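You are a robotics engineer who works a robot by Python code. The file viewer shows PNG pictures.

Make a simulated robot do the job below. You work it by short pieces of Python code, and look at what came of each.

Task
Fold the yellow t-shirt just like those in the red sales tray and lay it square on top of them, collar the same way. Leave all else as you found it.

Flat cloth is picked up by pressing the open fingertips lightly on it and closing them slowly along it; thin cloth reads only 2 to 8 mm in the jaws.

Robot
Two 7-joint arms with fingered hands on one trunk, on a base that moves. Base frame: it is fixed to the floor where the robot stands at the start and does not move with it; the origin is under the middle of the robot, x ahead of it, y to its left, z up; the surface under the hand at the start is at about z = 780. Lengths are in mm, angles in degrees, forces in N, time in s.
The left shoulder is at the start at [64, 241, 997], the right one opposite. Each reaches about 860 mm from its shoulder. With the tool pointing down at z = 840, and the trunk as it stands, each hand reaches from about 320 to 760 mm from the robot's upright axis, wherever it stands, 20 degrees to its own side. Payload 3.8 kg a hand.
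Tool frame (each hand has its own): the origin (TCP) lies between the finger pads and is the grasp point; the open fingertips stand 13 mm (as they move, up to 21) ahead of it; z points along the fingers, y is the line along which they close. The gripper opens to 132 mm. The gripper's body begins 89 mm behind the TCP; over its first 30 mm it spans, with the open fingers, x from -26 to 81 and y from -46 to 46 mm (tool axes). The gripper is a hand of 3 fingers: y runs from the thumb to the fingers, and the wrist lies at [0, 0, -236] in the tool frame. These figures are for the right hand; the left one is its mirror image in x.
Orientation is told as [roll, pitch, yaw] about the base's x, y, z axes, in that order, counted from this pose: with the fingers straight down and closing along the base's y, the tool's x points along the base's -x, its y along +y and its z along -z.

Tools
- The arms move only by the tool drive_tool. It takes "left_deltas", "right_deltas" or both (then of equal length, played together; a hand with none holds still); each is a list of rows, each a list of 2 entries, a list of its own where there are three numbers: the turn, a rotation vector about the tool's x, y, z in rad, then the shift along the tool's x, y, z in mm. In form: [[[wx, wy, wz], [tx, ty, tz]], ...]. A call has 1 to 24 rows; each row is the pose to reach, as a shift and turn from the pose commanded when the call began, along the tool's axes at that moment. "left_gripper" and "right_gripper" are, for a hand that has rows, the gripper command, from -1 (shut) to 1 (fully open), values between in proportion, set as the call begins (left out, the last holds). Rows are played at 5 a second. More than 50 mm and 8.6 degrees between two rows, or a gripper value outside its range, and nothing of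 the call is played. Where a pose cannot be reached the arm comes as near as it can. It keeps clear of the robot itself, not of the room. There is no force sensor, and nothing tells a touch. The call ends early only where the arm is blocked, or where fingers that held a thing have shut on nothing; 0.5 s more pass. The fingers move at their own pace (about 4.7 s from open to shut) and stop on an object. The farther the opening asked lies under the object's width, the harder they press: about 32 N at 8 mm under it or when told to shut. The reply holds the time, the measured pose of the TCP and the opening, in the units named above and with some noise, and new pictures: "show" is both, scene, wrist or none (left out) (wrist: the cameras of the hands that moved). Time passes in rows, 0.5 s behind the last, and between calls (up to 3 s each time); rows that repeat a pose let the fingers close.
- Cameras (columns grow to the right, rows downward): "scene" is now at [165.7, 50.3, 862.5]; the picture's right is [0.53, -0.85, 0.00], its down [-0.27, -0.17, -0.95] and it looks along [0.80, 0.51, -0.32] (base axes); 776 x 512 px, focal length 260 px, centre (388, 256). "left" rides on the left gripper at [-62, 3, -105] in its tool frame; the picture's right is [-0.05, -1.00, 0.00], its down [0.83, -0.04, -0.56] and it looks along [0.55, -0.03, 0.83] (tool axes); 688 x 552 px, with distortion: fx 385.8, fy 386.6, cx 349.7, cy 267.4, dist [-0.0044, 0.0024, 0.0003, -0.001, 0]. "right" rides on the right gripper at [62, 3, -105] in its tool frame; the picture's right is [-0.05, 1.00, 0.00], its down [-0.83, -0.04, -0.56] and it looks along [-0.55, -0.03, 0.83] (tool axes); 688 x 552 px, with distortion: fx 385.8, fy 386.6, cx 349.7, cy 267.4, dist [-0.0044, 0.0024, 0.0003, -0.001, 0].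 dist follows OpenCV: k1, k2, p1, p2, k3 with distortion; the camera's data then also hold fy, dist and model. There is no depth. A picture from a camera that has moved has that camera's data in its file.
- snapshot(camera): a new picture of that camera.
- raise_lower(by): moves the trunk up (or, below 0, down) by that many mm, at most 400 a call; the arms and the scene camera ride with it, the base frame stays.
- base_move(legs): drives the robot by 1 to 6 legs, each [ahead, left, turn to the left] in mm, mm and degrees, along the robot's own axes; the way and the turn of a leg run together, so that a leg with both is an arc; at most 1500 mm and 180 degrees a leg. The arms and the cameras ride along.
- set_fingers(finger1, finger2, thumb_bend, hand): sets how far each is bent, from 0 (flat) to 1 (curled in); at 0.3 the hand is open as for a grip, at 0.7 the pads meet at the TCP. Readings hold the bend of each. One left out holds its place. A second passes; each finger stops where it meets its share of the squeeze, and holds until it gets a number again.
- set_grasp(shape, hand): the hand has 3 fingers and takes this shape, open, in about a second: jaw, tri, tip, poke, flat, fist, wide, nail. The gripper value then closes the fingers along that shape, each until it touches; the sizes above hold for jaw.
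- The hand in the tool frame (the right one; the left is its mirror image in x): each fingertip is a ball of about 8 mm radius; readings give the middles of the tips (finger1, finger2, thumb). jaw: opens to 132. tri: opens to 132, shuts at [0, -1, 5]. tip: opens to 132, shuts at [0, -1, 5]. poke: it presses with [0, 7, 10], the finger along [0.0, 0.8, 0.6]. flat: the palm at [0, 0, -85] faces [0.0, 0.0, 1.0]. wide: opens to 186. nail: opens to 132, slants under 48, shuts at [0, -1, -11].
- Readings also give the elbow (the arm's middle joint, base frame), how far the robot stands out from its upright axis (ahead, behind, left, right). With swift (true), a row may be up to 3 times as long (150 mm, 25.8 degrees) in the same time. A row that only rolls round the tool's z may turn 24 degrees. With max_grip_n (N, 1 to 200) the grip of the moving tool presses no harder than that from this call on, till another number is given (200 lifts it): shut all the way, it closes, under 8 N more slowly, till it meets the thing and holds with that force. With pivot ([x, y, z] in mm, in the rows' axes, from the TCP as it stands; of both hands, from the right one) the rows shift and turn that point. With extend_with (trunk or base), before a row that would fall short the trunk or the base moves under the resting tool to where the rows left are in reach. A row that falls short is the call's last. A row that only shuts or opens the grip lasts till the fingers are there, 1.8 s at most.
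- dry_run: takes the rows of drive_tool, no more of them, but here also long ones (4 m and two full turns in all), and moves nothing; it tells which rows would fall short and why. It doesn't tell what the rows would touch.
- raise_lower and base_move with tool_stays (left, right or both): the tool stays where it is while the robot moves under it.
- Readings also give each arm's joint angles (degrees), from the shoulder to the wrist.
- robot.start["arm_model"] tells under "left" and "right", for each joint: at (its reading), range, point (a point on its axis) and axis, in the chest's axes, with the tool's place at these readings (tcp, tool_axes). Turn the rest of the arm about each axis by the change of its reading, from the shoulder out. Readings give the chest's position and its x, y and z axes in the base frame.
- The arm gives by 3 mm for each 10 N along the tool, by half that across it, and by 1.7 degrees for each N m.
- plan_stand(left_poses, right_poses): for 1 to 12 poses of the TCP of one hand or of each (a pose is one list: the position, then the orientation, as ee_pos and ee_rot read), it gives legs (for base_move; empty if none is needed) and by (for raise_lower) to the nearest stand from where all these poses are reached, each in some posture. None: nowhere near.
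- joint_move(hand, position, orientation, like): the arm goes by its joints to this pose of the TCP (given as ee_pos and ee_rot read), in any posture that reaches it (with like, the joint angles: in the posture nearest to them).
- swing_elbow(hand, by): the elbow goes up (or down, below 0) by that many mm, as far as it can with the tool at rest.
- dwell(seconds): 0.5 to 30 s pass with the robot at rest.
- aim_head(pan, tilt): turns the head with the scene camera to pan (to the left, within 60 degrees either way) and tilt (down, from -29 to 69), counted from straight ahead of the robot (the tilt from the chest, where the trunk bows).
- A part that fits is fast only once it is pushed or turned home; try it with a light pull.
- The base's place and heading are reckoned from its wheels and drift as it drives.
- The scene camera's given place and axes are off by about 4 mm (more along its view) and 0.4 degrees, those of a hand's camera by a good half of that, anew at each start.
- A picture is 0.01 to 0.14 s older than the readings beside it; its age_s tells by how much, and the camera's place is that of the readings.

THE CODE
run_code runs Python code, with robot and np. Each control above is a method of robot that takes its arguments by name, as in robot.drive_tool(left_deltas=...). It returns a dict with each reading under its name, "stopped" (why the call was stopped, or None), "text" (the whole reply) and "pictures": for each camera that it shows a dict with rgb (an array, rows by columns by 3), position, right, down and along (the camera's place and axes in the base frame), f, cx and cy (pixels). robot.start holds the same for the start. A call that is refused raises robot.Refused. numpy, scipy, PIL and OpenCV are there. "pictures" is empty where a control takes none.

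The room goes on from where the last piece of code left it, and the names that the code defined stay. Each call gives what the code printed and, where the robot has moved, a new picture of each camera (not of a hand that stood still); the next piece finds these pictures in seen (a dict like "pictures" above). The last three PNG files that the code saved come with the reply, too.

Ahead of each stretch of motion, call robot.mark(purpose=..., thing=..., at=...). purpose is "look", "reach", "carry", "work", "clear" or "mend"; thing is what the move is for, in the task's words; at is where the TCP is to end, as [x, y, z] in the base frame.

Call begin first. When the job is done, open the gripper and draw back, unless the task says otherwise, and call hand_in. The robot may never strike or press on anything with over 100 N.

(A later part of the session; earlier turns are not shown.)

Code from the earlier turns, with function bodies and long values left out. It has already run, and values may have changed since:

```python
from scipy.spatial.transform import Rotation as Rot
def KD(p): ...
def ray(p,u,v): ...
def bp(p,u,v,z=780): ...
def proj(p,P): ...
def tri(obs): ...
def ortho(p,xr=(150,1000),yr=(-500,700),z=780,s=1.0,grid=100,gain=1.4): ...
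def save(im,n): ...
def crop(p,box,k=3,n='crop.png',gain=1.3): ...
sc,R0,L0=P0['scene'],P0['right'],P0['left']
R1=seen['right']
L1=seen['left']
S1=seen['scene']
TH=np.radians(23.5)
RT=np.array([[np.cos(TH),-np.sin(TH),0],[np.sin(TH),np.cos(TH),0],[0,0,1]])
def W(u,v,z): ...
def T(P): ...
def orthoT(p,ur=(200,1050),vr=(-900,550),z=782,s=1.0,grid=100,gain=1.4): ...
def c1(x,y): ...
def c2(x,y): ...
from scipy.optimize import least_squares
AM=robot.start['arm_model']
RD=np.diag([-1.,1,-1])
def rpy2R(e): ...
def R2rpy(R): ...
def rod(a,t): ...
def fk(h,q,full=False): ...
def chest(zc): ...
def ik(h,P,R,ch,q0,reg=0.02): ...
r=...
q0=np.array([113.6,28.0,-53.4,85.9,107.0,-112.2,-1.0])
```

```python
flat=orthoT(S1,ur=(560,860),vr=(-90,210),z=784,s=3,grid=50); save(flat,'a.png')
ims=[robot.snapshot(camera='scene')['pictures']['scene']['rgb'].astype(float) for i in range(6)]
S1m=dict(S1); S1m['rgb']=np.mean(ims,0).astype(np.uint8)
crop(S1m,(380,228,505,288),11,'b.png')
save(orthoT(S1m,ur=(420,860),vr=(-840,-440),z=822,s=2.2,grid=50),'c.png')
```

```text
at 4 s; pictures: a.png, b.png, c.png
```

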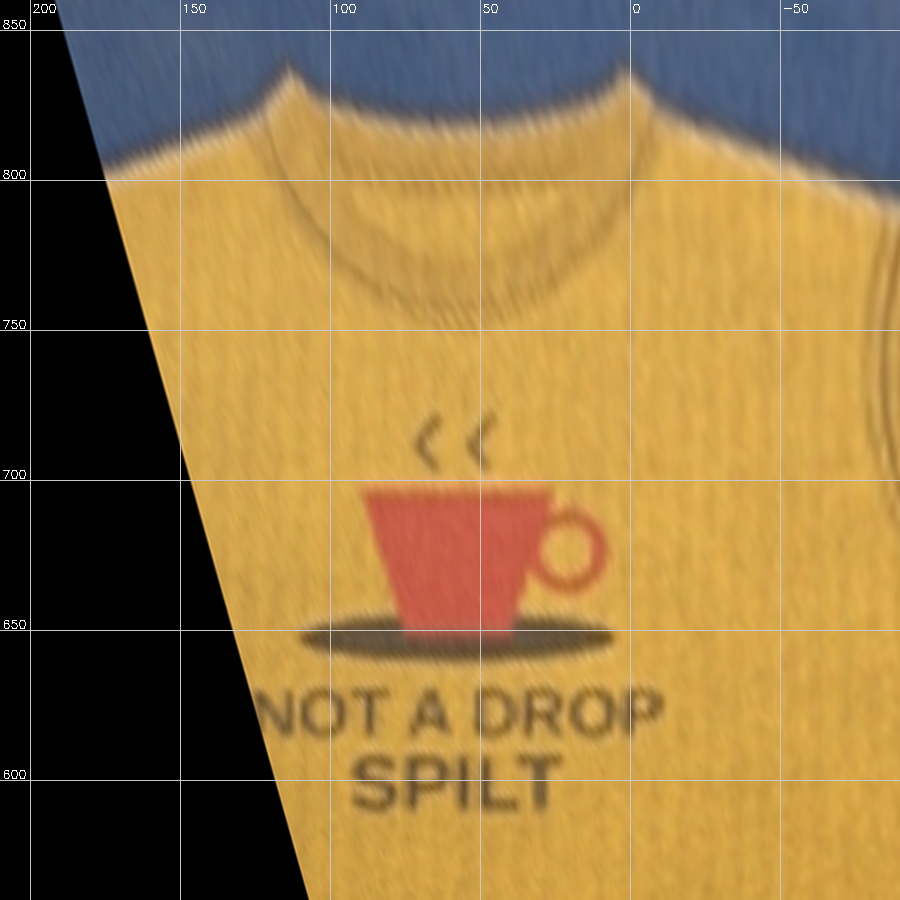

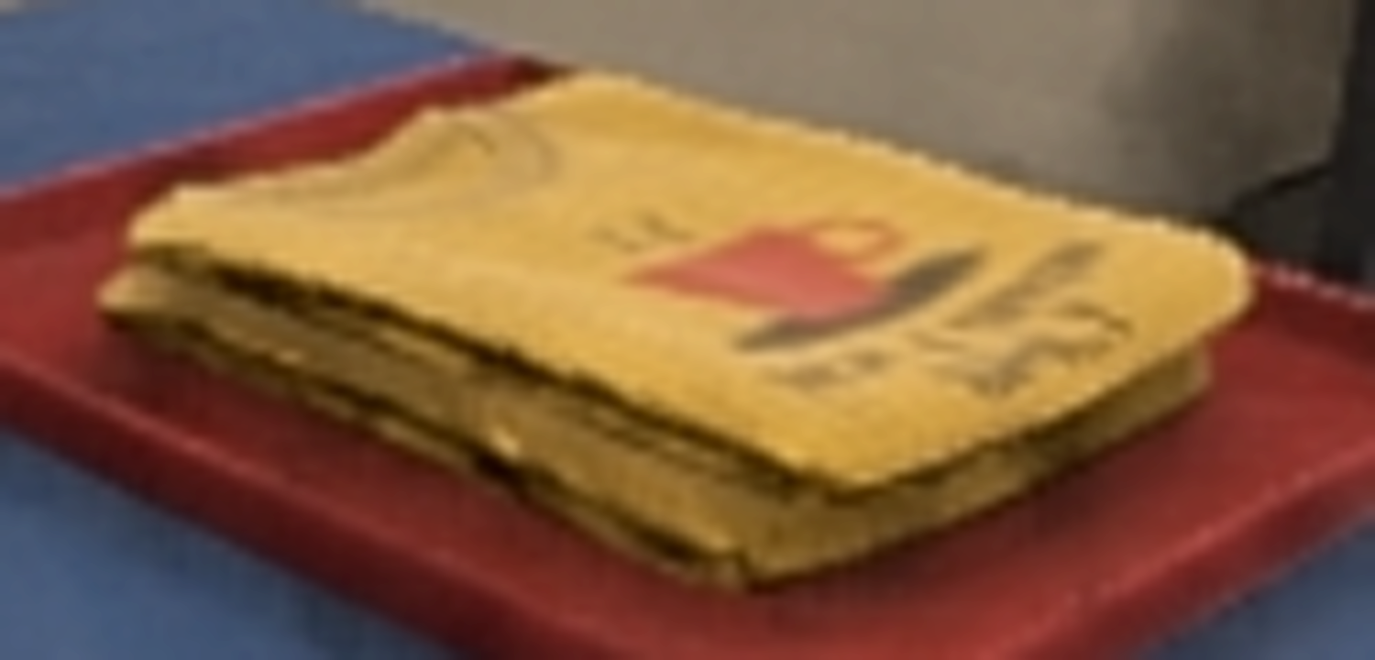

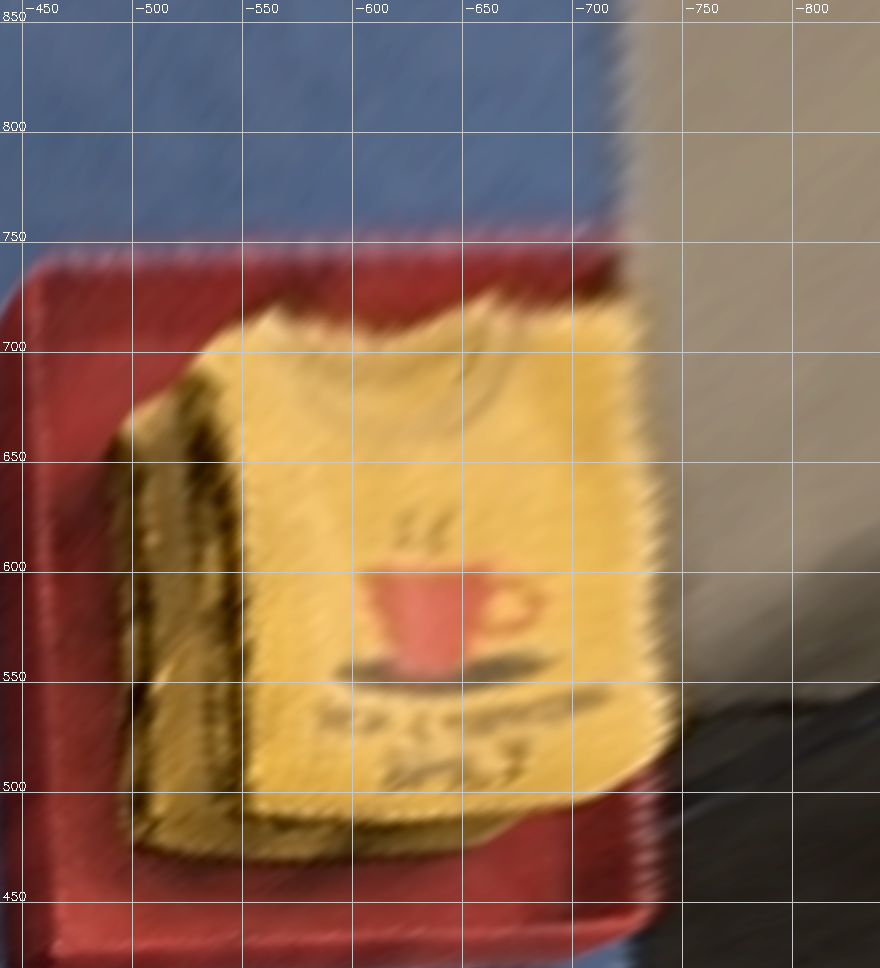

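```python
from scipy.spatial.transform import Slerp
last=r
def base_to(u,v,hd,**kw):
    global last
    x,y,h=last['robot x, y, heading']
    tgt=W(u,v,0)[:2]; th=np.radians(hd+23.5-h); hr=np.radians(h)
    d=np.array([[np.cos(hr),np.sin(hr)],[-np.sin(hr),np.cos(hr)]])@(tgt-[x,y])
    if abs(th)>1e-3:
        V=np.array([[np.sin(th),-(1-np.cos(th))],[1-np.cos(th),np.sin(th)]])/th; d=np.linalg.solve(V,d)
    last=robot.base_move(legs=[[float(d[0]),float(d[1]),float(np.degrees(th))]],**kw)
    x,y,h=last['robot x, y, heading']; print('base',T([x,y,0])[:2],h-23.5,last['stopped'],'t',last['time'])
    return last
def meas(h,r=None):
    r=r or last
    return T(r[h+'_ee_pos']),RT.T@rpy2R(r[h+'_ee_rot'])
def rep(r=None):
    r=r or last
    for h in ('left','right'):
        p,R=meas(h,r); print(h,p.round(1),R2rpy(R).round(1),'gap',r[h+'_finger_gap'],'q',r[h+'_joint angles'],'elb',T(r[h+'_elbow']).round())
    print('t',r['time'],'stopped',r['stopped'],'chest',T(r['chest position']).round(),'head',r['head pan, tilt'])
robot.mark(purpose="reach",thing="hem corners of the yellow t-shirt",at=W(362,-104,800).tolist())
base_to(-85,60,0)
last=robot.aim_head(pan=0,tilt=42)
rep()
S2=last['pictures']['scene']
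save(orthoT(S2,ur=(200,1050),vr=(-500,600)),'a.png')
```

```text
Traceback (most recent call last):
  File "code9", line 23, in <module>
    base_to(-85,60,0)
    ~~~~~~~^^^^^^^^^^
  File "code9", line 6, in base_to
    x,y,h=last['robot x, y, heading']
          ~~~~^^^^^^^^^^^^^^^^^^^^^^^
IndexError: only integers, slices (`:`), ellipsis (`...`), numpy.newaxis (`None`) and integer or boolean arrays are valid indices
at 4 s; pictures: none, as the robot has not moved
```

```python
last={'robot x, y, heading':[4.3,-1.9,-0.2]}
robot.mark(purpose="reach",thing="hem corners of the yellow t-shirt",at=W(362,-104,800).tolist())
base_to(-85,60,0)
last=robot.aim_head(pan=0,tilt=38)
rep()
S2=last['pictures']['scene']
save(orthoT(S2,ur=(200,1050),vr=(-500,600)),'a.png')
```

```text
base [-93.2   64.52] 0.3999999999999986 None t 6.4
left [ 254.   434.7 1099.3] [ 0.2 -0.1  0.2] gap 132.0 q [-15.2, 124.6, 32.7, 111.3, -57.7, 83.0, -58.6] elb [ -13.  566. 1356.]
right [ 277.1  110.6 1193.6] [-0.1 -0.2  0.2] gap 132.0 q [113.6, 28.1, -53.4, 86.0, 107.0, -112.3, -1.0] elb [ 244. -161. 1310.]
t 7.6 stopped None chest [-104.   64. 1180.] head [0.0, 37.9]
at 8 s; pictures: scene, right, left, a.png
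```

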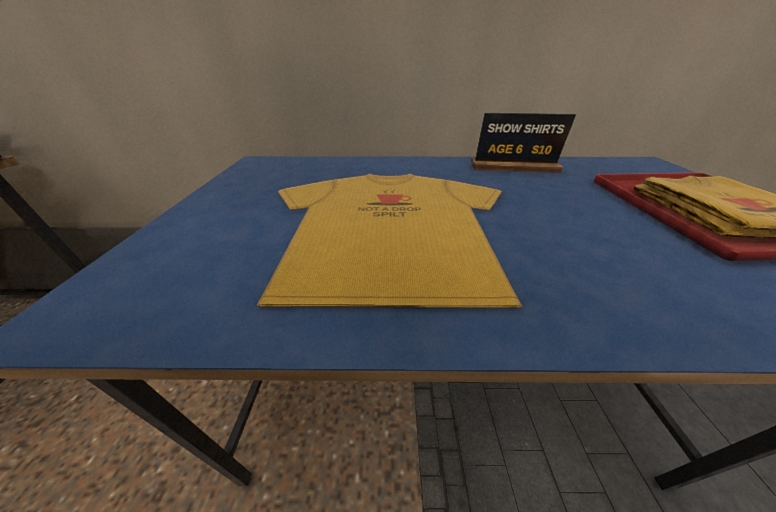

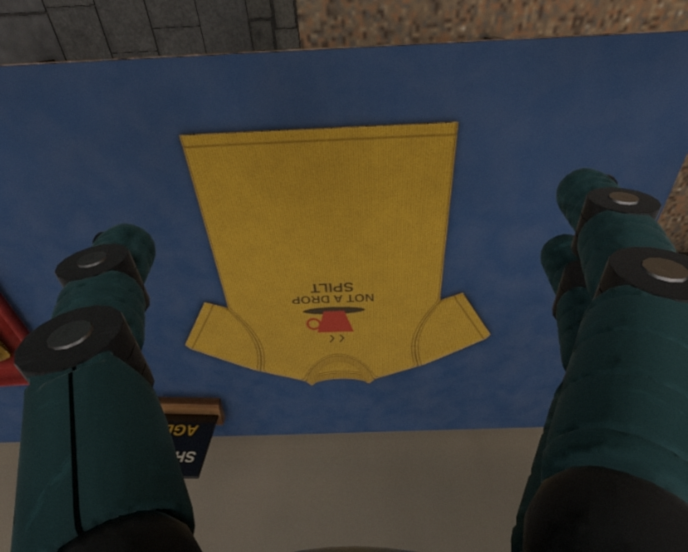

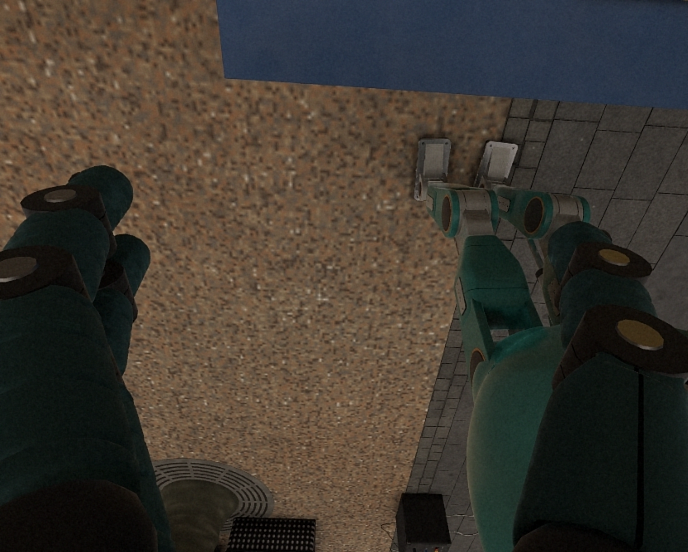

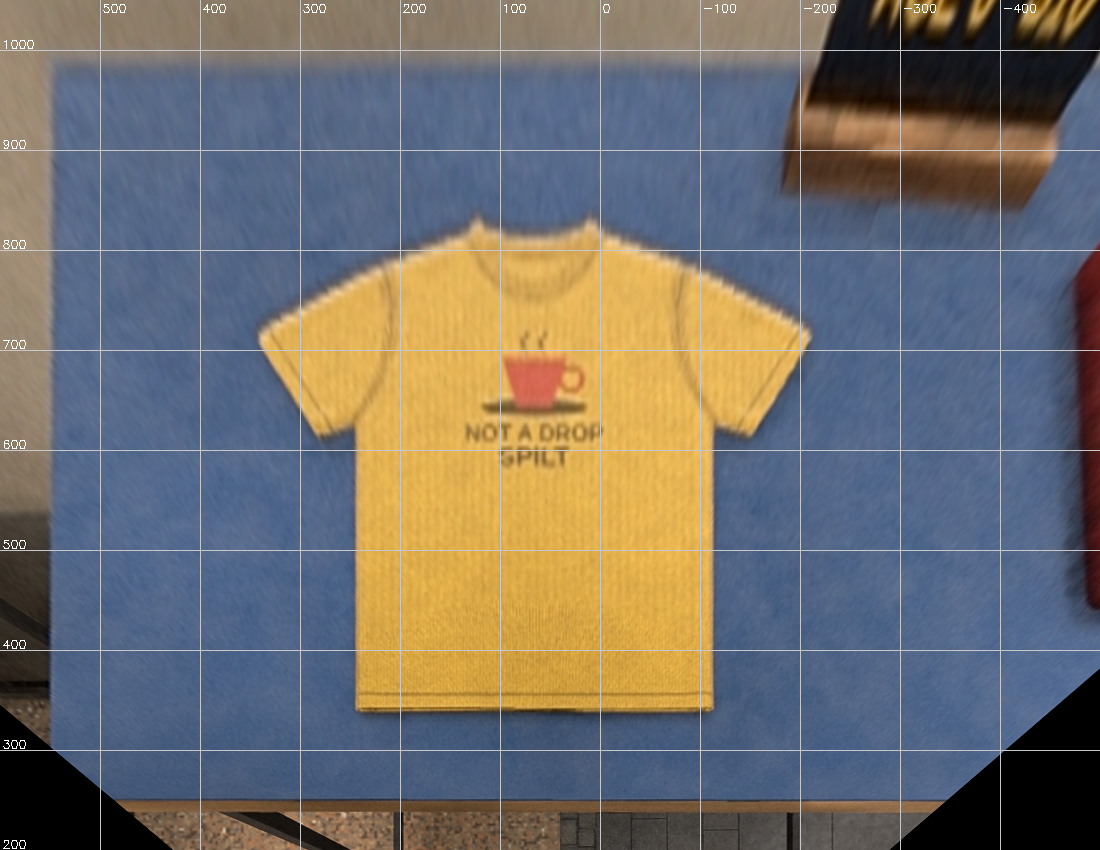

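```python
R2=seen['right']; S2=seen['scene']
for n,a,b in [('hemR',(522,307),(180,135)),('hemL',(257,306),(458,122)),('slvR',(502,192),(185,346)),('slvL',(278,191),(492,337))]:
    X,e=tri([(S2,*a),(R2,*b)]); print(n,T(X),e,T(bp(R2,*b,782)),T(bp(S2,*a,782)))
CMD={}
def sync(hs=('left','right')):
    for h in hs: CMD[h]=meas(h)
def pose(u,v,z,yaw=0,pitch=0,roll=0):
    # yaw about the tool axis first, then pitch about v (minus: fingers outward), roll about u
    R=Rot.from_euler('zyx',[yaw,pitch,roll],degrees=True).as_matrix()@RD
    return np.array([u,v,z],float),R
def interp(a,b,t):
    return a[0]+(b[0]-a[0])*t, Rot.from_rotvec(Rot.from_matrix(b[1]@a[1].T).as_rotvec()*t).as_matrix()@a[1]
def seg(a,b,n): return [interp(a,b,(i+1)/n) for i in range(n)]
def rows(h,ps,c=None):
    p0,R0_=c or CMD[h]
    return [[Rot.from_matrix(R0_.T@R).as_rotvec().tolist(),(R0_.T@(p-p0)).tolist()] for p,R in ps]
def drive(left=None,right=None,gl=None,gr=None,show='none',quiet=False,**kw):
    global last
    a={}
    if left: a['left_deltas']=rows('left',left)
    if right: a['right_deltas']=rows('right',right)
    if gl is not None: a['left_gripper']=float(np.clip(gl/66-1,-1,1))
    if gr is not None: a['right_gripper']=float(np.clip(gr/66-1,-1,1))
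    last=robot.drive_tool(show=show,**a,**kw)
    if left: CMD['left']=left[-1]
    if right: CMD['right']=right[-1]
    if last['stopped']: print('STOPPED',last['stopped'])
    if not quiet: rep()
    return last
def dry(left=None,right=None):
    a={}
    if left: a['left_deltas']=rows('left',left)
    if right: a['right_deltas']=rows('right',right)
    print(robot.dry_run(**a)['text'])
def chT(u,v,hd,zc):
    c,Rc=chest(zc); Rz=Rot.from_euler('z',hd,degrees=True).as_matrix(); return Rz@c+[u-4,v,0],Rz@Rc
def ikpath(h,ps,ch,q,pr=True):
    for p,R in ps:
        q,e=ik(h,p,R,ch,np.array(q,float),0.05)
        if pr: print(h,p.round(),q.round(),round(e,1),'elb',(ch[0]+ch[1]@fk(h,q,True)[2][3]).round())
    return q
sync()
ch=chT(-93,64,0,1180)
for h,sg,y0 in (('right',-1,-45),('left',1,-135)):
    q=last[h+'_joint angles']; v=64+sg*160
    k=[CMD[h],pose(360,v,860,y0),pose(360,v,795,y0),pose(330,v,1000,-90,-10),pose(260,v,1275,-90,-40),pose(420,v,1100,-90,-20)]
    ps=seg(k[0],k[1],4)+[k[2]]+seg(k[2],k[3],2)+seg(k[3],k[4],2)+seg(k[4],k[5],2)
    q=ikpath(h,ps,ch,q)
    ikpath(h,seg(pose(580,v,1010,-90,-20),pose(745,v,797,-180-y0),3),chT(70,64,0,1090),q)
    dry(**{h:ps})
```

```text
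hemR [ 343.1  -116.77  777.2 ] [array([0.8, 0. ]), array([0.8, 0.1])] [ 341.69 -115.66  782.  ] [ 338.95 -112.49  782.  ]
hemL [344.13 247.28 775.49] [array([ 0., -0.]), array([ 0., -0.])] [342.51 245.61 782.  ] [338.46 242.97 782.  ]
slvR [ 733.37 -224.76  769.86] [array([ 0.8, -0.1]), array([ 1.1, -0.1])] [ 721.48 -219.11  782.  ] [ 705.34 -209.87  782.  ]
slvL [739.52 355.   767.86] [array([0., 0.]), array([-0., -0.])] [725.46 348.57 782.  ] [707.74 340.44 782.  ]
right [ 298.   59. 1110.] [ 103.   36.  -57.   97.  101. -106.    7.] 0.0 elb [ 246. -222. 1257.]
right [ 319.    7. 1027.] [  92.   43.  -61.  103.   94. -100.   12.] 0.0 elb [ 239. -276. 1209.]
right [339. -44. 943.] [ 82.  48. -65. 104.  86. -93.  16.] 0.0 elb [ 220. -318. 1166.]
right [360. -96. 860.] [ 73.  51. -68.  99.  79. -85.  18.] 0.0 elb [ 198. -346. 1128.]
right [360. -96. 795.] [ 68.  48. -72.  95.  73. -79.  16.] 0.0 elb [ 195. -337. 1095.]
right [345. -96. 898.] [ 73.  56. -64. 110.  77. -87.  46.] 0.0 elb [ 187. -366. 1140.]
right [ 330.  -96. 1000.] [ 81.  60. -57. 119.  84. -95.  74.] 0.0 elb [ 186. -374. 1192.]
right [ 295.  -96. 1138.] [  95.   67.  -48.  130.   91. -102.   84.] 0.0 elb [ 168. -382. 1267.]
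right [ 260.  -96. 1275.] [ 112.   69.  -40.  129.   98. -111.   87.] 0.0 elb [ 145. -370. 1341.]
right [ 340.  -96. 1188.] [ 100.   66.  -48.  121.   88. -103.   76.] 0.0 elb [ 171. -371. 1286.]
right [ 420.  -96. 1100.] [ 92.  58. -56. 103.  82. -97.  63.] 0.0 elb [ 201. -348. 1239.]
right [635. -96. 939.] [ 97.  55. -56.  95.  78. -98.  74.] 0.0 elb [ 415. -329. 1100.]
right [690. -96. 868.] [ 96.  45. -59.  72.  76. -94.  75.] 0.0 elb [ 436. -280. 1070.]
right [745. -96. 797.] [101.  23. -60.  21.  75. -87.  63.] 0.4 elb [ 453. -159. 1058.]
every row is in reach
right fingertips at the last pose, as now bent (base frame): [[484.0, 119.0, 1121.0], [494.0, 97.0, 1121.0], [360.0, 52.0, 1071.0]]
left [ 280.  382. 1039.] [-32. 136.  40. 111. -57.  68. -87.] 0.0 elb [  38.  528. 1372.]
left [307. 329. 980.] [ -51.  145.   52.  108.  -63.   61. -113.] 0.0 elb [  98.  498. 1348.]
left [333. 277. 920.] [ -64.  145.   63.  110.  -74.   56. -138.] 44.7 elb [ 114.  507. 1311.]
left [360. 224. 860.] [ -64.  145.   58.  114.  -78.   45. -168.] 112.2 elb [ 114.  508. 1309.]
left [360. 224. 795.] [ -64.  145.   51.  116.  -83.   36. -166.] 146.8 elb [ 113.  510. 1306.]
left [345. 224. 898.] [ -64.  145.   63.  116.  -82.   48. -140.] 78.2 elb [ 114.  507. 1311.]
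left [ 330.  224. 1000.] [ -64.  145.   79.  116.  -81.   65. -113.] 33.2 elb [ 114.  503. 1318.]
left [ 295.  224. 1138.] [ -48.  142.   86.  122.  -79.   77. -104.] 0.0 elb [  80.  499. 1367.]
left [ 260.  224. 1275.] [ -33.  138.   96.  122.  -75.   88. -103.] 0.0 elb [  33.  507. 1397.]
left [ 340.  224. 1188.] [ -47.  145.   88.  112.  -80.   79. -110.] 0.0 elb [  84.  489. 1374.]
left [ 420.  224. 1100.] [ -64.  145.   89.  103.  -84.   70. -122.] 47.0 elb [ 112.  501. 1323.]
left [635. 224. 939.] [ -61.  145.   90.  100.  -86.   70. -109.] 60.8 elb [ 333.  498. 1194.]
left [690. 224. 868.] [ -64.  145.   83.   95.  -83.   60. -101.] 115.1 elb [ 335.  502. 1180.]
left [745. 224. 797.] [-64. 145.  74.  91. -76.  50. -94.] 178.7 elb [ 335.  504. 1176.]
left hand would fall short: row 3, 4, 5, 6, 7, 8, 11 (row 3: joint 1, 2 at its end (1 is at the shoulder); short by 44.0 mm and 16.0 degrees; another posture of the arm reaches the last pose; with extend_with the robot looks for a place from which the rows are in reach)
left fingertips at the last pose, as now bent (base frame): [[366.0, 390.0, 1121.0], [357.0, 412.0, 1121.0], [233.0, 345.0, 1071.0]]
at 8 s; pictures: scene
```

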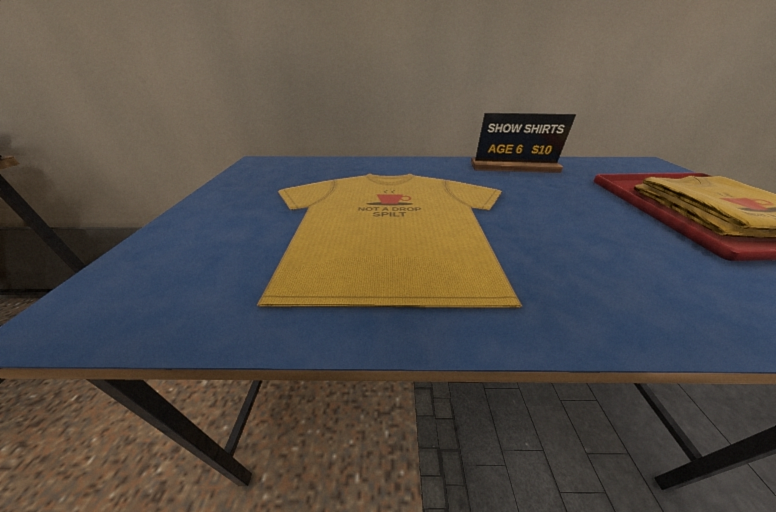

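```python
import itertools
sols=[]
for s3,s5,s6,s7 in itertools.product((1,-1),repeat=4):
    q,e=ik('left',*pose(360,224,870,-135),ch,np.array([73,51,68*s3,99,79*s5,85*s6,60*s7],float),0.05)
    if e<1: sols.append(q); print(q.round(),round(e,1),(ch[0]+ch[1]@fk('left',q,True)[2][3]).round())
```

```text
[  53.   34.  -33.   99.   56. -113.    7.] 0.0 [ 167.  430. 1007.]
[  52.   34.  -32.   99.   55. -113.    7.] 0.1 [ 167.  429. 1005.]
[  57.   40.  -41.   99. -117.  106. -169.] 0.1 [ 177.  450. 1038.]
[ 118.   44. -132.  100.  117.  -42.   11.] 0.1 [ 221.  382. 1319.]
[ 75.  52. -70. 100.  81. -85.  18.] 0.0 [ 200.  475. 1140.]
[ 70.  50. -62. 100.  77. -90.  17.] 0.1 [ 195.  473. 1113.]
[  80.   53.  -76.  100.  -96.   80. -161.] 0.1 [ 204.  473. 1159.]
[  52.   34.  -32.   99.   55. -113.    7.] 0.1 [ 167.  429. 1006.]
at 8 s; pictures: none, as the robot has not moved
```

```python
qa=np.array(last['left_joint angles']); qb=np.array([75,52,-70,100,81,-85,18.])
for t in np.linspace(0,1,9):
    p,R,pts=fk('left',qa+(qb-qa)*t,True); print((ch[0]+ch[1]@p).round(),(ch[0]+ch[1]@pts[3]).round())
def ease(a,b,n):
    return [interp(a,b,0.5*(i+1)/n+0.5*(0.5-0.5*np.cos(np.pi*(i+1)/n))) for i in range(n)]
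robot.mark(purpose="reach",thing="right hem corner of the yellow t-shirt",at=W(373,-85,850).tolist())
drive(right=ease(CMD['right'],pose(373,-85,850,-45),12),gr=50)
def jmove(h,ps,like):
    global last
    last=robot.joint_move(hand=h,position=(RT@ps[0]).tolist(),orientation=R2rpy(RT@ps[1]).tolist(),like=list(map(float,like)))
    CMD[h]=ps; rep()
robot.mark(purpose="reach",thing="left hem corner of the yellow t-shirt",at=W(374,215,900).tolist())
jmove('left',pose(374,215,900,-135),qb)
```

```text
[ 250.  432. 1098.] [ -17.  566. 1355.]
[ 297.  371. 1121.] [ -40.  594. 1317.]
[ 363.  353. 1180.] [ -45.  614. 1270.]
[ 434.  385. 1219.] [ -31.  623. 1220.]
[ 499.  425. 1192.] [   1.  619. 1175.]
[ 541.  419. 1100.] [  46.  602. 1141.]
[533. 353. 986.] [  99.  571. 1123.]
[463. 271. 898.] [ 153.  528. 1122.]
[355. 227. 865.] [ 200.  475. 1137.]
left [ 254.   434.6 1099.5] [ 0.2 -0.1  0.2] gap 132.0 q [-15.4, 124.7, 32.7, 111.2, -57.7, 82.9, -58.6] elb [ -14.  567. 1357.]
right [373.2 -85.6 850.5] [  0.1   0.3 -44.7] gap 49.7 q [80.5, 51.0, -79.9, 97.0, 83.8, -76.6, 18.2] elb [ 218. -333. 1158.]
t 10.5 stopped None chest [-105.   64. 1181.] head [0.0, 38.0]
left [373.7 214.8 900.1] [   0.    0. -135.] gap 132.0 q [77.3, 50.3, -66.7, 98.4, 82.3, -88.6, 17.8] elb [ 212.  466. 1148.]
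right [373.1 -84.7 849.9] [  0.1   0.2 -45.1] gap 49.7 q [81.5, 51.0, -81.4, 96.9, 84.4, -75.6, 18.9] elb [ 220. -331. 1162.]
t 17.0 stopped None chest [-105.   64. 1181.] head [0.0, 38.0]
at 17 s; pictures: scene, right, left
```

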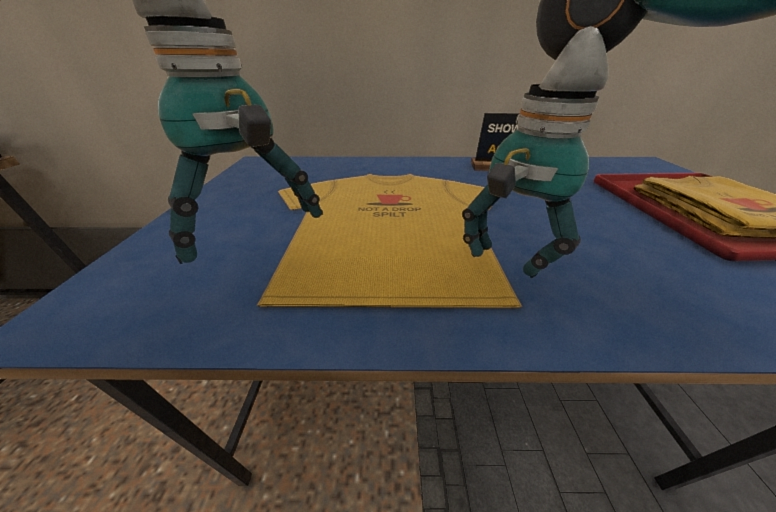

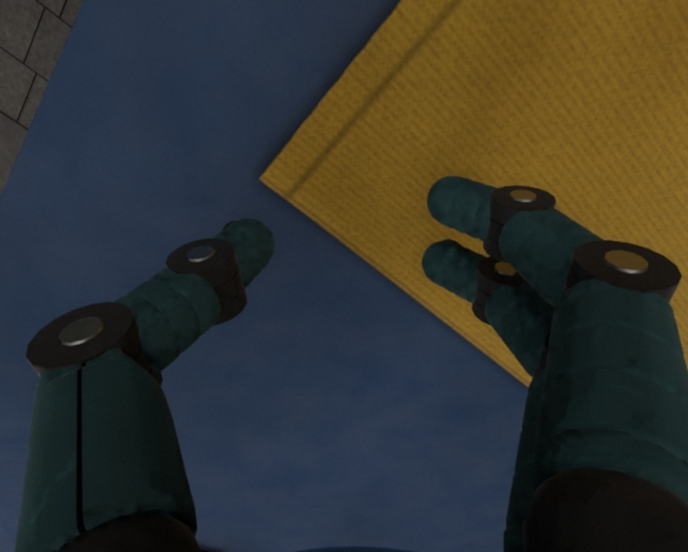

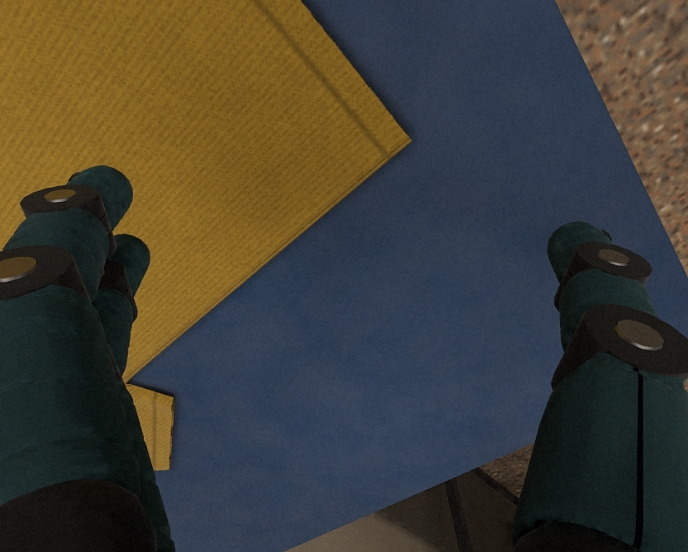

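```python
R3,L3=seen['right'],seen['left']
print(T(bp(R3,259,179,781)),T(bp(L3,412,141,781)))
print(last['right_fingertips'],last['right_bend'])
cr=T(bp(R3,259,179,781)); cl=T(bp(L3,412,141,781))
pr=cr+45*np.array([.7071,.7071,0]); pl=cl+45*np.array([.7071,-.7071,0])
robot.mark(purpose="reach",thing="hem corners of the yellow t-shirt",at=W(pr[0],pr[1],802).tolist())
drive(left=ease(CMD['left'],pose(pl[0],pl[1],814,-135),12),right=ease(CMD['right'],pose(pr[0],pr[1],814,-45),12),gl=50,show='wrist')
R4,L4=last['pictures']['right'],last['pictures']['left']
print(last['left_fingertips'],last['right_fingertips'])
```

```text
[ 343.59 -115.59  781.  ] [348.02 237.19 781.  ]
[[12.7, 32.5, 5.3], [-11.0, 31.4, 5.1], [0.3, -34.9, 4.2]] [0.55, 0.55, 0.55]
left [379.5 205.3 814.1] [   0.1    0.  -135. ] gap 50.0 q [71.1, 44.3, -70.5, 91.5, 74.7, -81.6, 15.8] elb [ 211.  448. 1101.]
right [376.1 -83.6 814.5] [  0.1   0.2 -45.1] gap 49.7 q [78.6, 48.4, -82.6, 93.5, 81.6, -72.9, 18.0] elb [ 221. -324. 1141.]
t 19.7 stopped None chest [-105.   64. 1181.] head [0.0, 38.0]
[[-12.2, 33.8, 5.3], [12.2, 33.4, 4.9], [0.2, -34.1, 4.5]] [[12.7, 32.5, 5.3], [-11.0, 31.4, 5.1], [0.3, -34.9, 4.2]]
at 20 s; pictures: scene, right, left
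```

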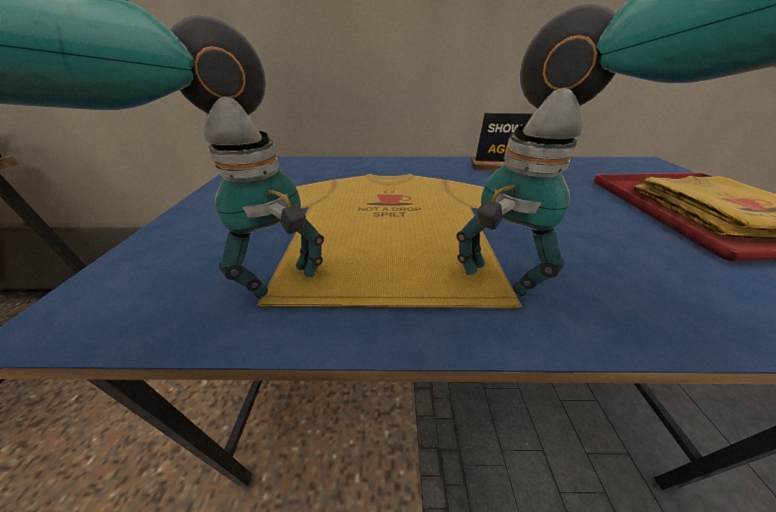

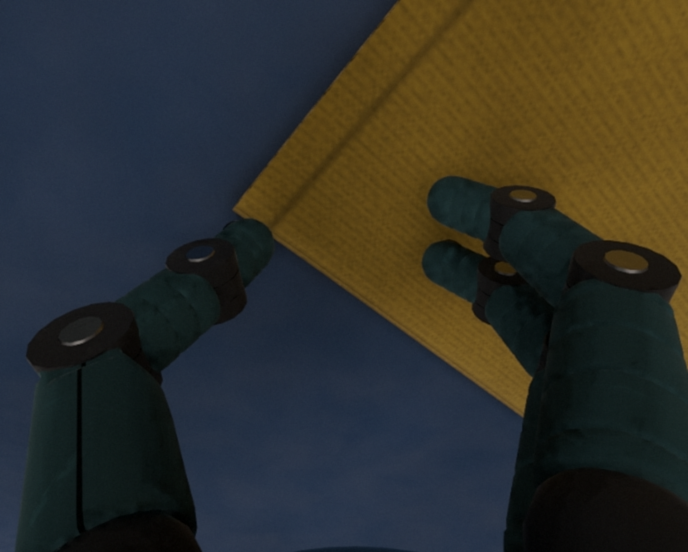

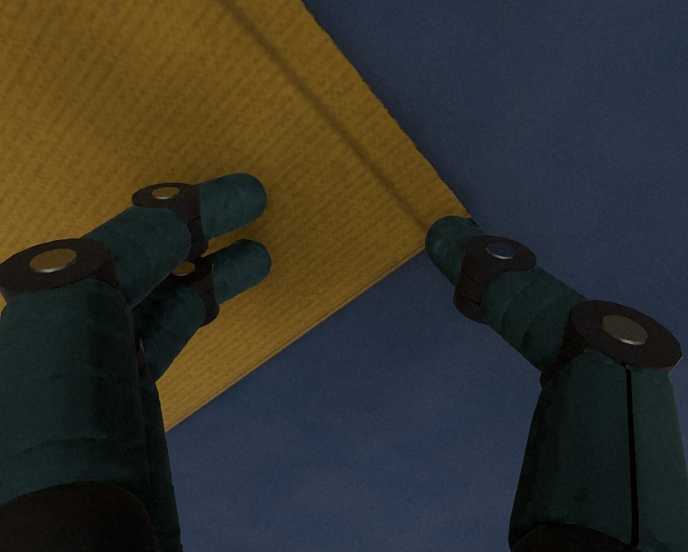

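```python
print([ (T(X),e) for X,e in (tri([(R3,259,179),(R4,232,210)]),tri([(L3,412,141),(L4,472,218)]))])
print(T(bp(R4,232,210,781)),T(bp(L4,472,218,781)))
def dz(h,d): return (CMD[h][0]+[0,0,d],CMD[h][1])
def err():
    for h in ('left','right'):
        p,R=meas(h); print(' ',h,'z',round(p[2],1),'dev',(p-CMD[h][0]).round(1),'rot',np.degrees(Rot.from_matrix(R@CMD[h][1].T).as_rotvec()).round(1),'gap',last[h+'_finger_gap'],last[h+'_fingertips'])
drive(left=seg(CMD['left'],dz('left',-17),4),right=seg(CMD['right'],dz('right',-17),4),quiet=True,show='wrist'); err()
```

```text
[(array([ 343.49, -114.59,  783.26]), [array([0. , 0.1]), array([-0.1, -0.1])]), (array([347.33, 233.65, 792.27]), [array([-0.1,  0.1]), array([ 0.1, -0.1])])]
[ 343.69 -115.88  781.  ] [348.21 240.44 781.  ]
  left z 801.5 dev [ 0.5 -0.4  4.5] rot [-0.3 -0.4 -0. ] gap 49.7 [[-11.9, 32.0, 4.8], [12.4, 32.3, 4.7], [0.2, -34.1, 4.5]]
  right z 797.4 dev [-0.2 -0.1  0.4] rot [ 0.3  0.1 -0.2] gap 49.7 [[12.7, 32.5, 5.3], [-11.0, 31.4, 5.1], [0.3, -34.9, 4.2]]
at 21 s; pictures: scene, right, left
```

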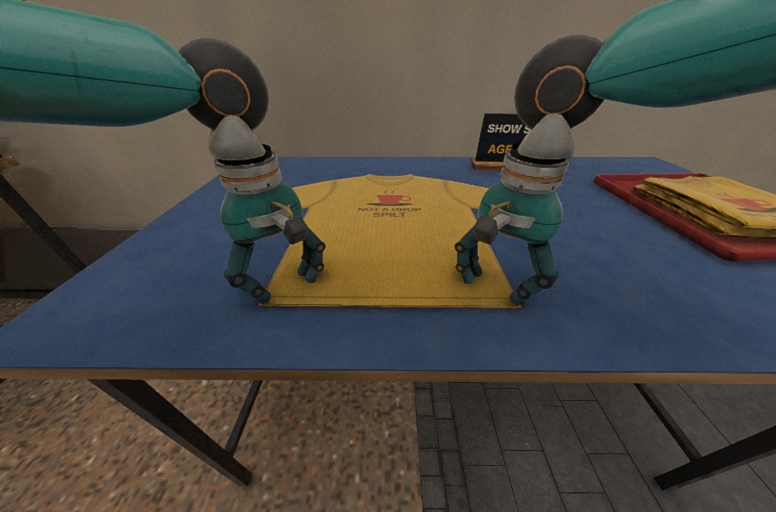

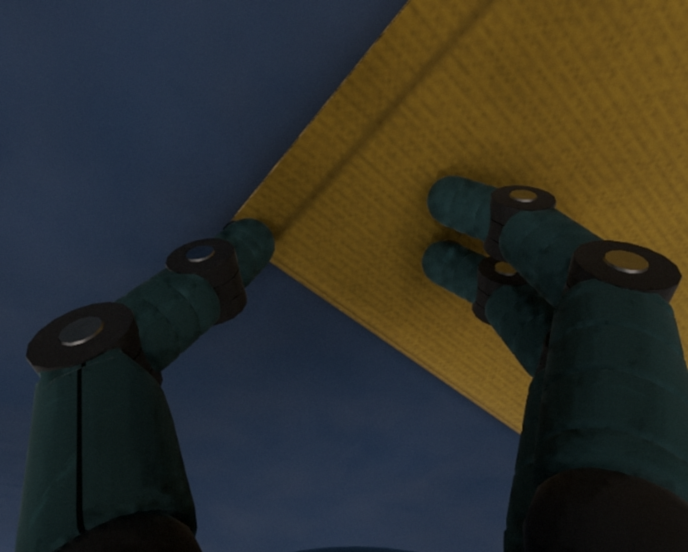

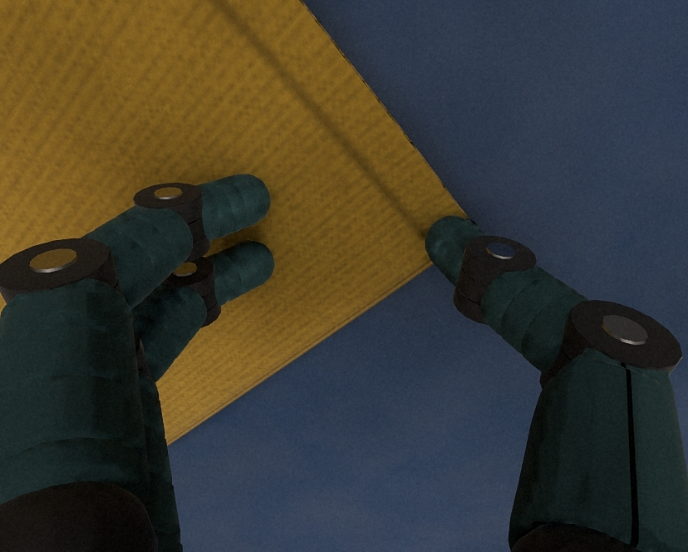

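```python
drive(left=seg(CMD['left'],dz('left',2),2),right=seg(CMD['right'],dz('right',-3.5),2),quiet=True); err()
```

```text
left z 801.8 dev [ 0.3 -0.4  2.8] rot [-0.4 -0.4 -0. ] gap 49.4 [[-11.9, 32.0, 4.8], [12.4, 32.3, 4.7], [0.2, -34.1, 4.5]]
  right z 796.3 dev [0.2 0.4 2.8] rot [ 0.5 -0.2 -0.2] gap 50.2 [[12.7, 31.2, 4.3], [-11.0, 31.4, 5.1], [0.3, -34.9, 4.2]]
at 22 s; pictures: scene
```

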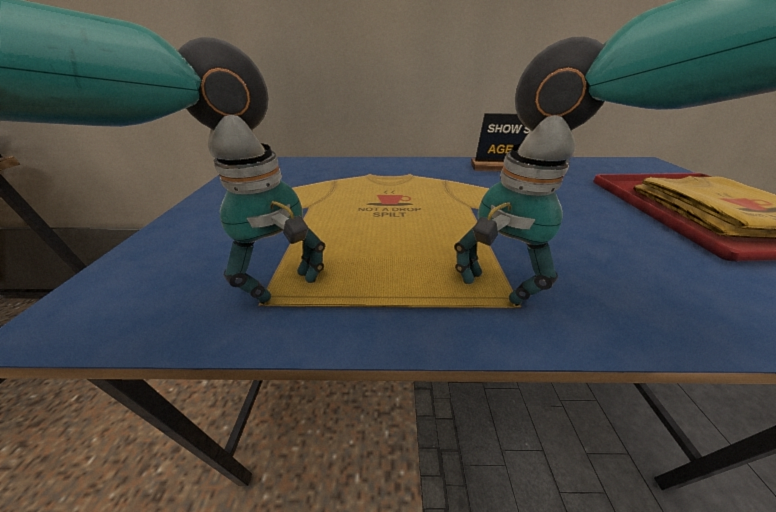

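```python
def shift_tool(c,d): return (c[0]+c[1]@np.array(d,float),c[1])
robot.mark(purpose="work",thing="pinch the hem corners of the yellow t-shirt",at=(RT@shift_tool(CMD['right'],[0,22,0])[0]).tolist())
pl_=seg(CMD['left'],shift_tool(CMD['left'],[0,22,0]),9); pr_=seg(CMD['right'],shift_tool(CMD['right'],[0,22,0]),9)
drive(left=pl_+[pl_[-1]]*2,right=pr_+[pr_[-1]]*2,gl=0,gr=0,quiet=True); err()
```

```text
left z 803.1 dev [ 1.3 -1.2  4.1] rot [-0.2 -0.4 -0. ] gap 0.0 [[-12.0, 6.7, 6.2], [11.9, 8.0, 6.4], [0.6, -6.2, 5.0]]
  right z 797.5 dev [1.2 1.2 4. ] rot [ 0.4 -0.2 -0.1] gap 0.0 [[12.0, 7.6, 6.1], [-12.3, 8.3, 6.7], [0.1, -9.8, 5.1]]
at 24 s; pictures: scene, right, left
```

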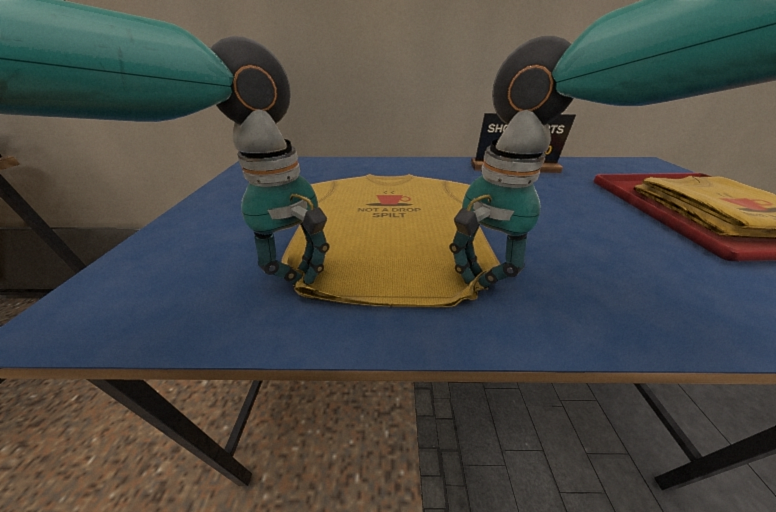

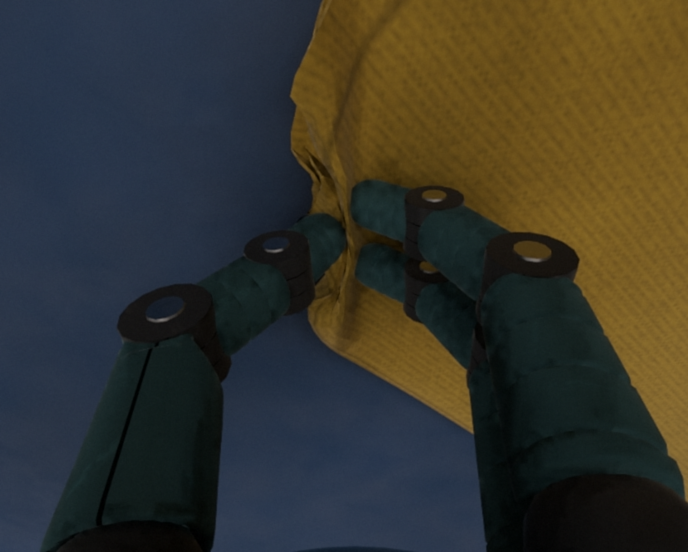

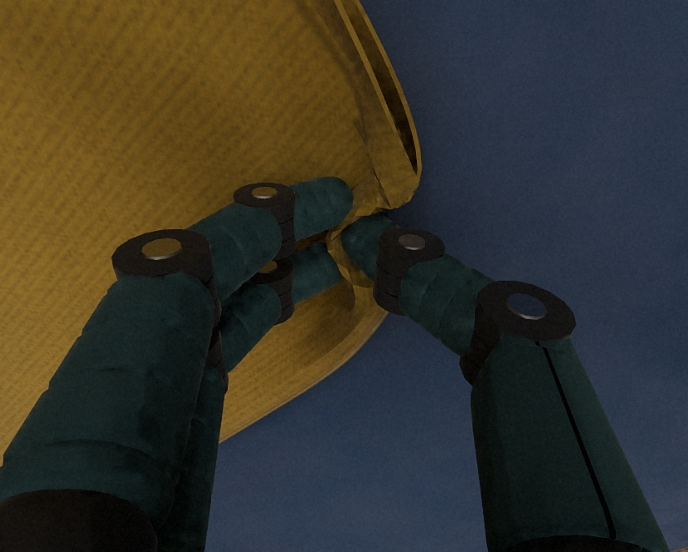

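```python
print(CMD['left'][0],CMD['right'][0])
vl,vr=CMD['left'][0][1],CMD['right'][0][1]
robot.mark(purpose="work",thing="lift the yellow t-shirt by its hem to turn it face down",at=W(260,vr,1270).tolist())
drive(left=ease(CMD['left'],pose(385,vl+3,886,-122),8),right=ease(CMD['right'],pose(381,vr-3,880,-58),8),quiet=True); err()
```

```text
[395.4  189.82 799.  ] [390.97 -68.21 793.5 ]
  left z 886.2 dev [-0.2 -0.1  0.2] rot [-0.1 -0.  -0.1] gap 0.0 [[-12.0, 6.4, 5.1], [12.4, 6.7, 6.2], [0.2, -4.0, 4.2]]
  right z 880.5 dev [ 0.1 -0.3  0.5] rot [ 0.1 -0.   0.2] gap 0.0 [[12.3, 7.0, 5.5], [-12.2, 7.6, 6.9], [-0.2, -8.5, 5.6]]
at 27 s; pictures: scene, right, left
```

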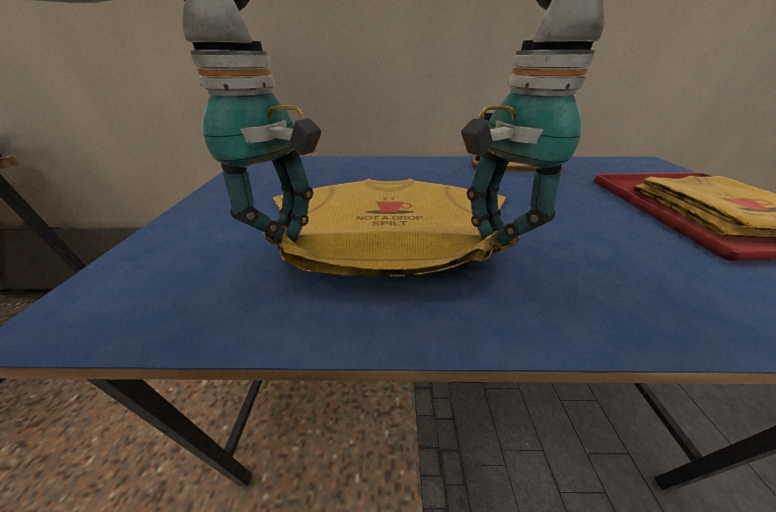

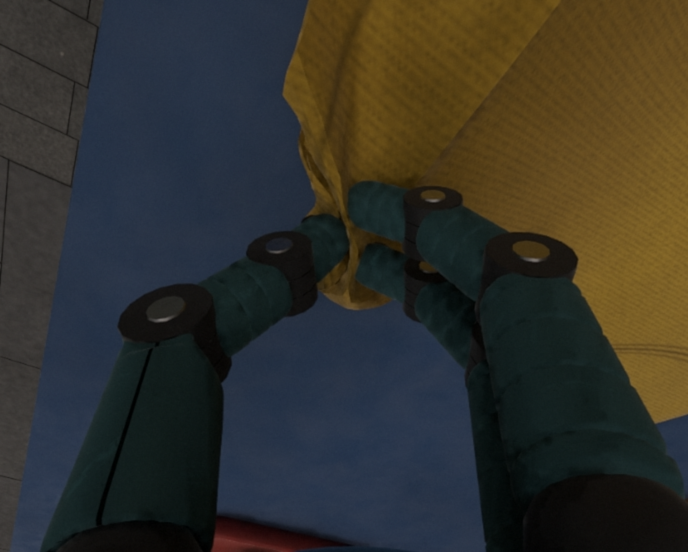

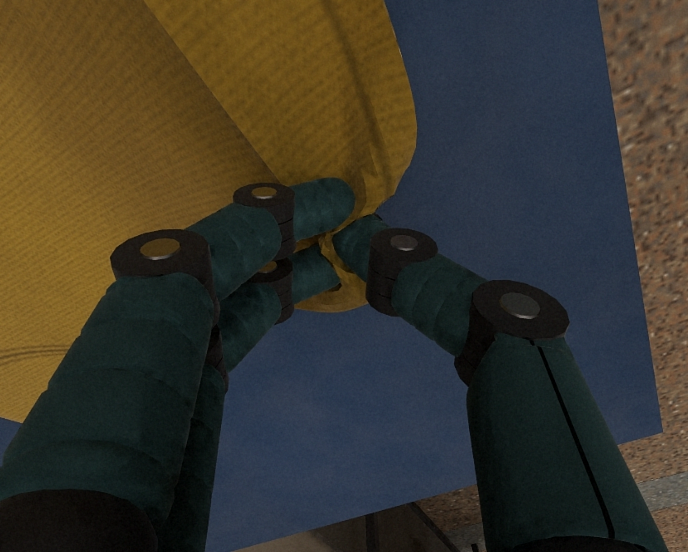

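```python
from scipy.interpolate import PchipInterpolator
def spline(keys,n,w=None,easing=0.5):
    # keys: rows of (u,v,z,yaw,pitch,roll); returns n poses after the first key
    K=np.array([list(k)+[0]*(6-len(k)) for k in keys],float)
    if w is None:
        d=np.linalg.norm(np.diff(K[:,:3],axis=0),axis=1)+2*np.linalg.norm(np.diff(K[:,3:],axis=0),axis=1); w=np.r_[0,np.cumsum(d)]
    w=np.array(w,float)/w[-1]; f=PchipInterpolator(w,K)
    t=np.arange(1,n+1)/n; t=(1-easing)*t+easing*(0.5-0.5*np.cos(np.pi*t))
    return [pose(*f(x)) for x in t]
wl=[0,1,2.2,3.2]
pl_=spline([(385,vl+3,886,-122,0),(350,vl+2,1000,-105,-5),(290,vl,1150,-92,-20),(264,vl,1262,-90,-32)],22,wl)
pr_=spline([(381,vr-3,880,-58,0),(346,vr-2,994,-75,-5),(286,vr,1144,-88,-20),(260,vr,1256,-90,-32)],22,wl)
dry(pl_,pr_)
```

```text
every row is in reach
left fingertips at the last pose, as now bent (base frame): [[178.0, 271.0, 1261.0], [170.0, 294.0, 1261.0], [165.0, 279.0, 1256.0]]
right fingertips at the last pose, as now bent (base frame): [[269.0, 55.0, 1256.0], [280.0, 34.0, 1255.0], [261.0, 39.0, 1247.0]]
at 27 s; pictures: scene
```

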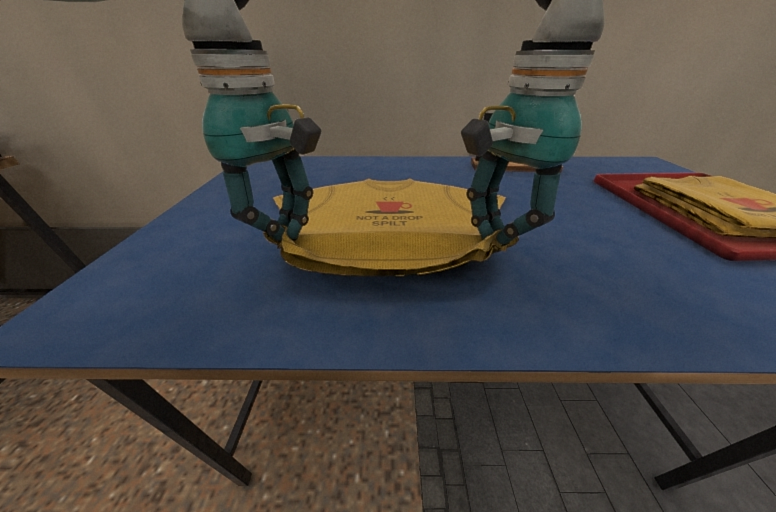

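```python
drive(left=pl_,right=pr_)
```

```text
left [ 264.1  189.9 1261.4] [ 32.    0.1 -89.9] gap 0.0 q [124.1, 67.0, -57.5, 123.8, 105.0, -102.1, 87.3] elb [ 140.  478. 1381.]
right [ 259.9  -68.7 1255.9] [ 31.9   0.  -90.1] gap 0.0 q [122.4, 68.8, -55.7, 126.0, 105.5, -102.7, 88.2] elb [ 141. -356. 1374.]
t 32.0 stopped None chest [-104.   64. 1181.] head [0.0, 38.0]
at 32 s; pictures: scene, right, left
```

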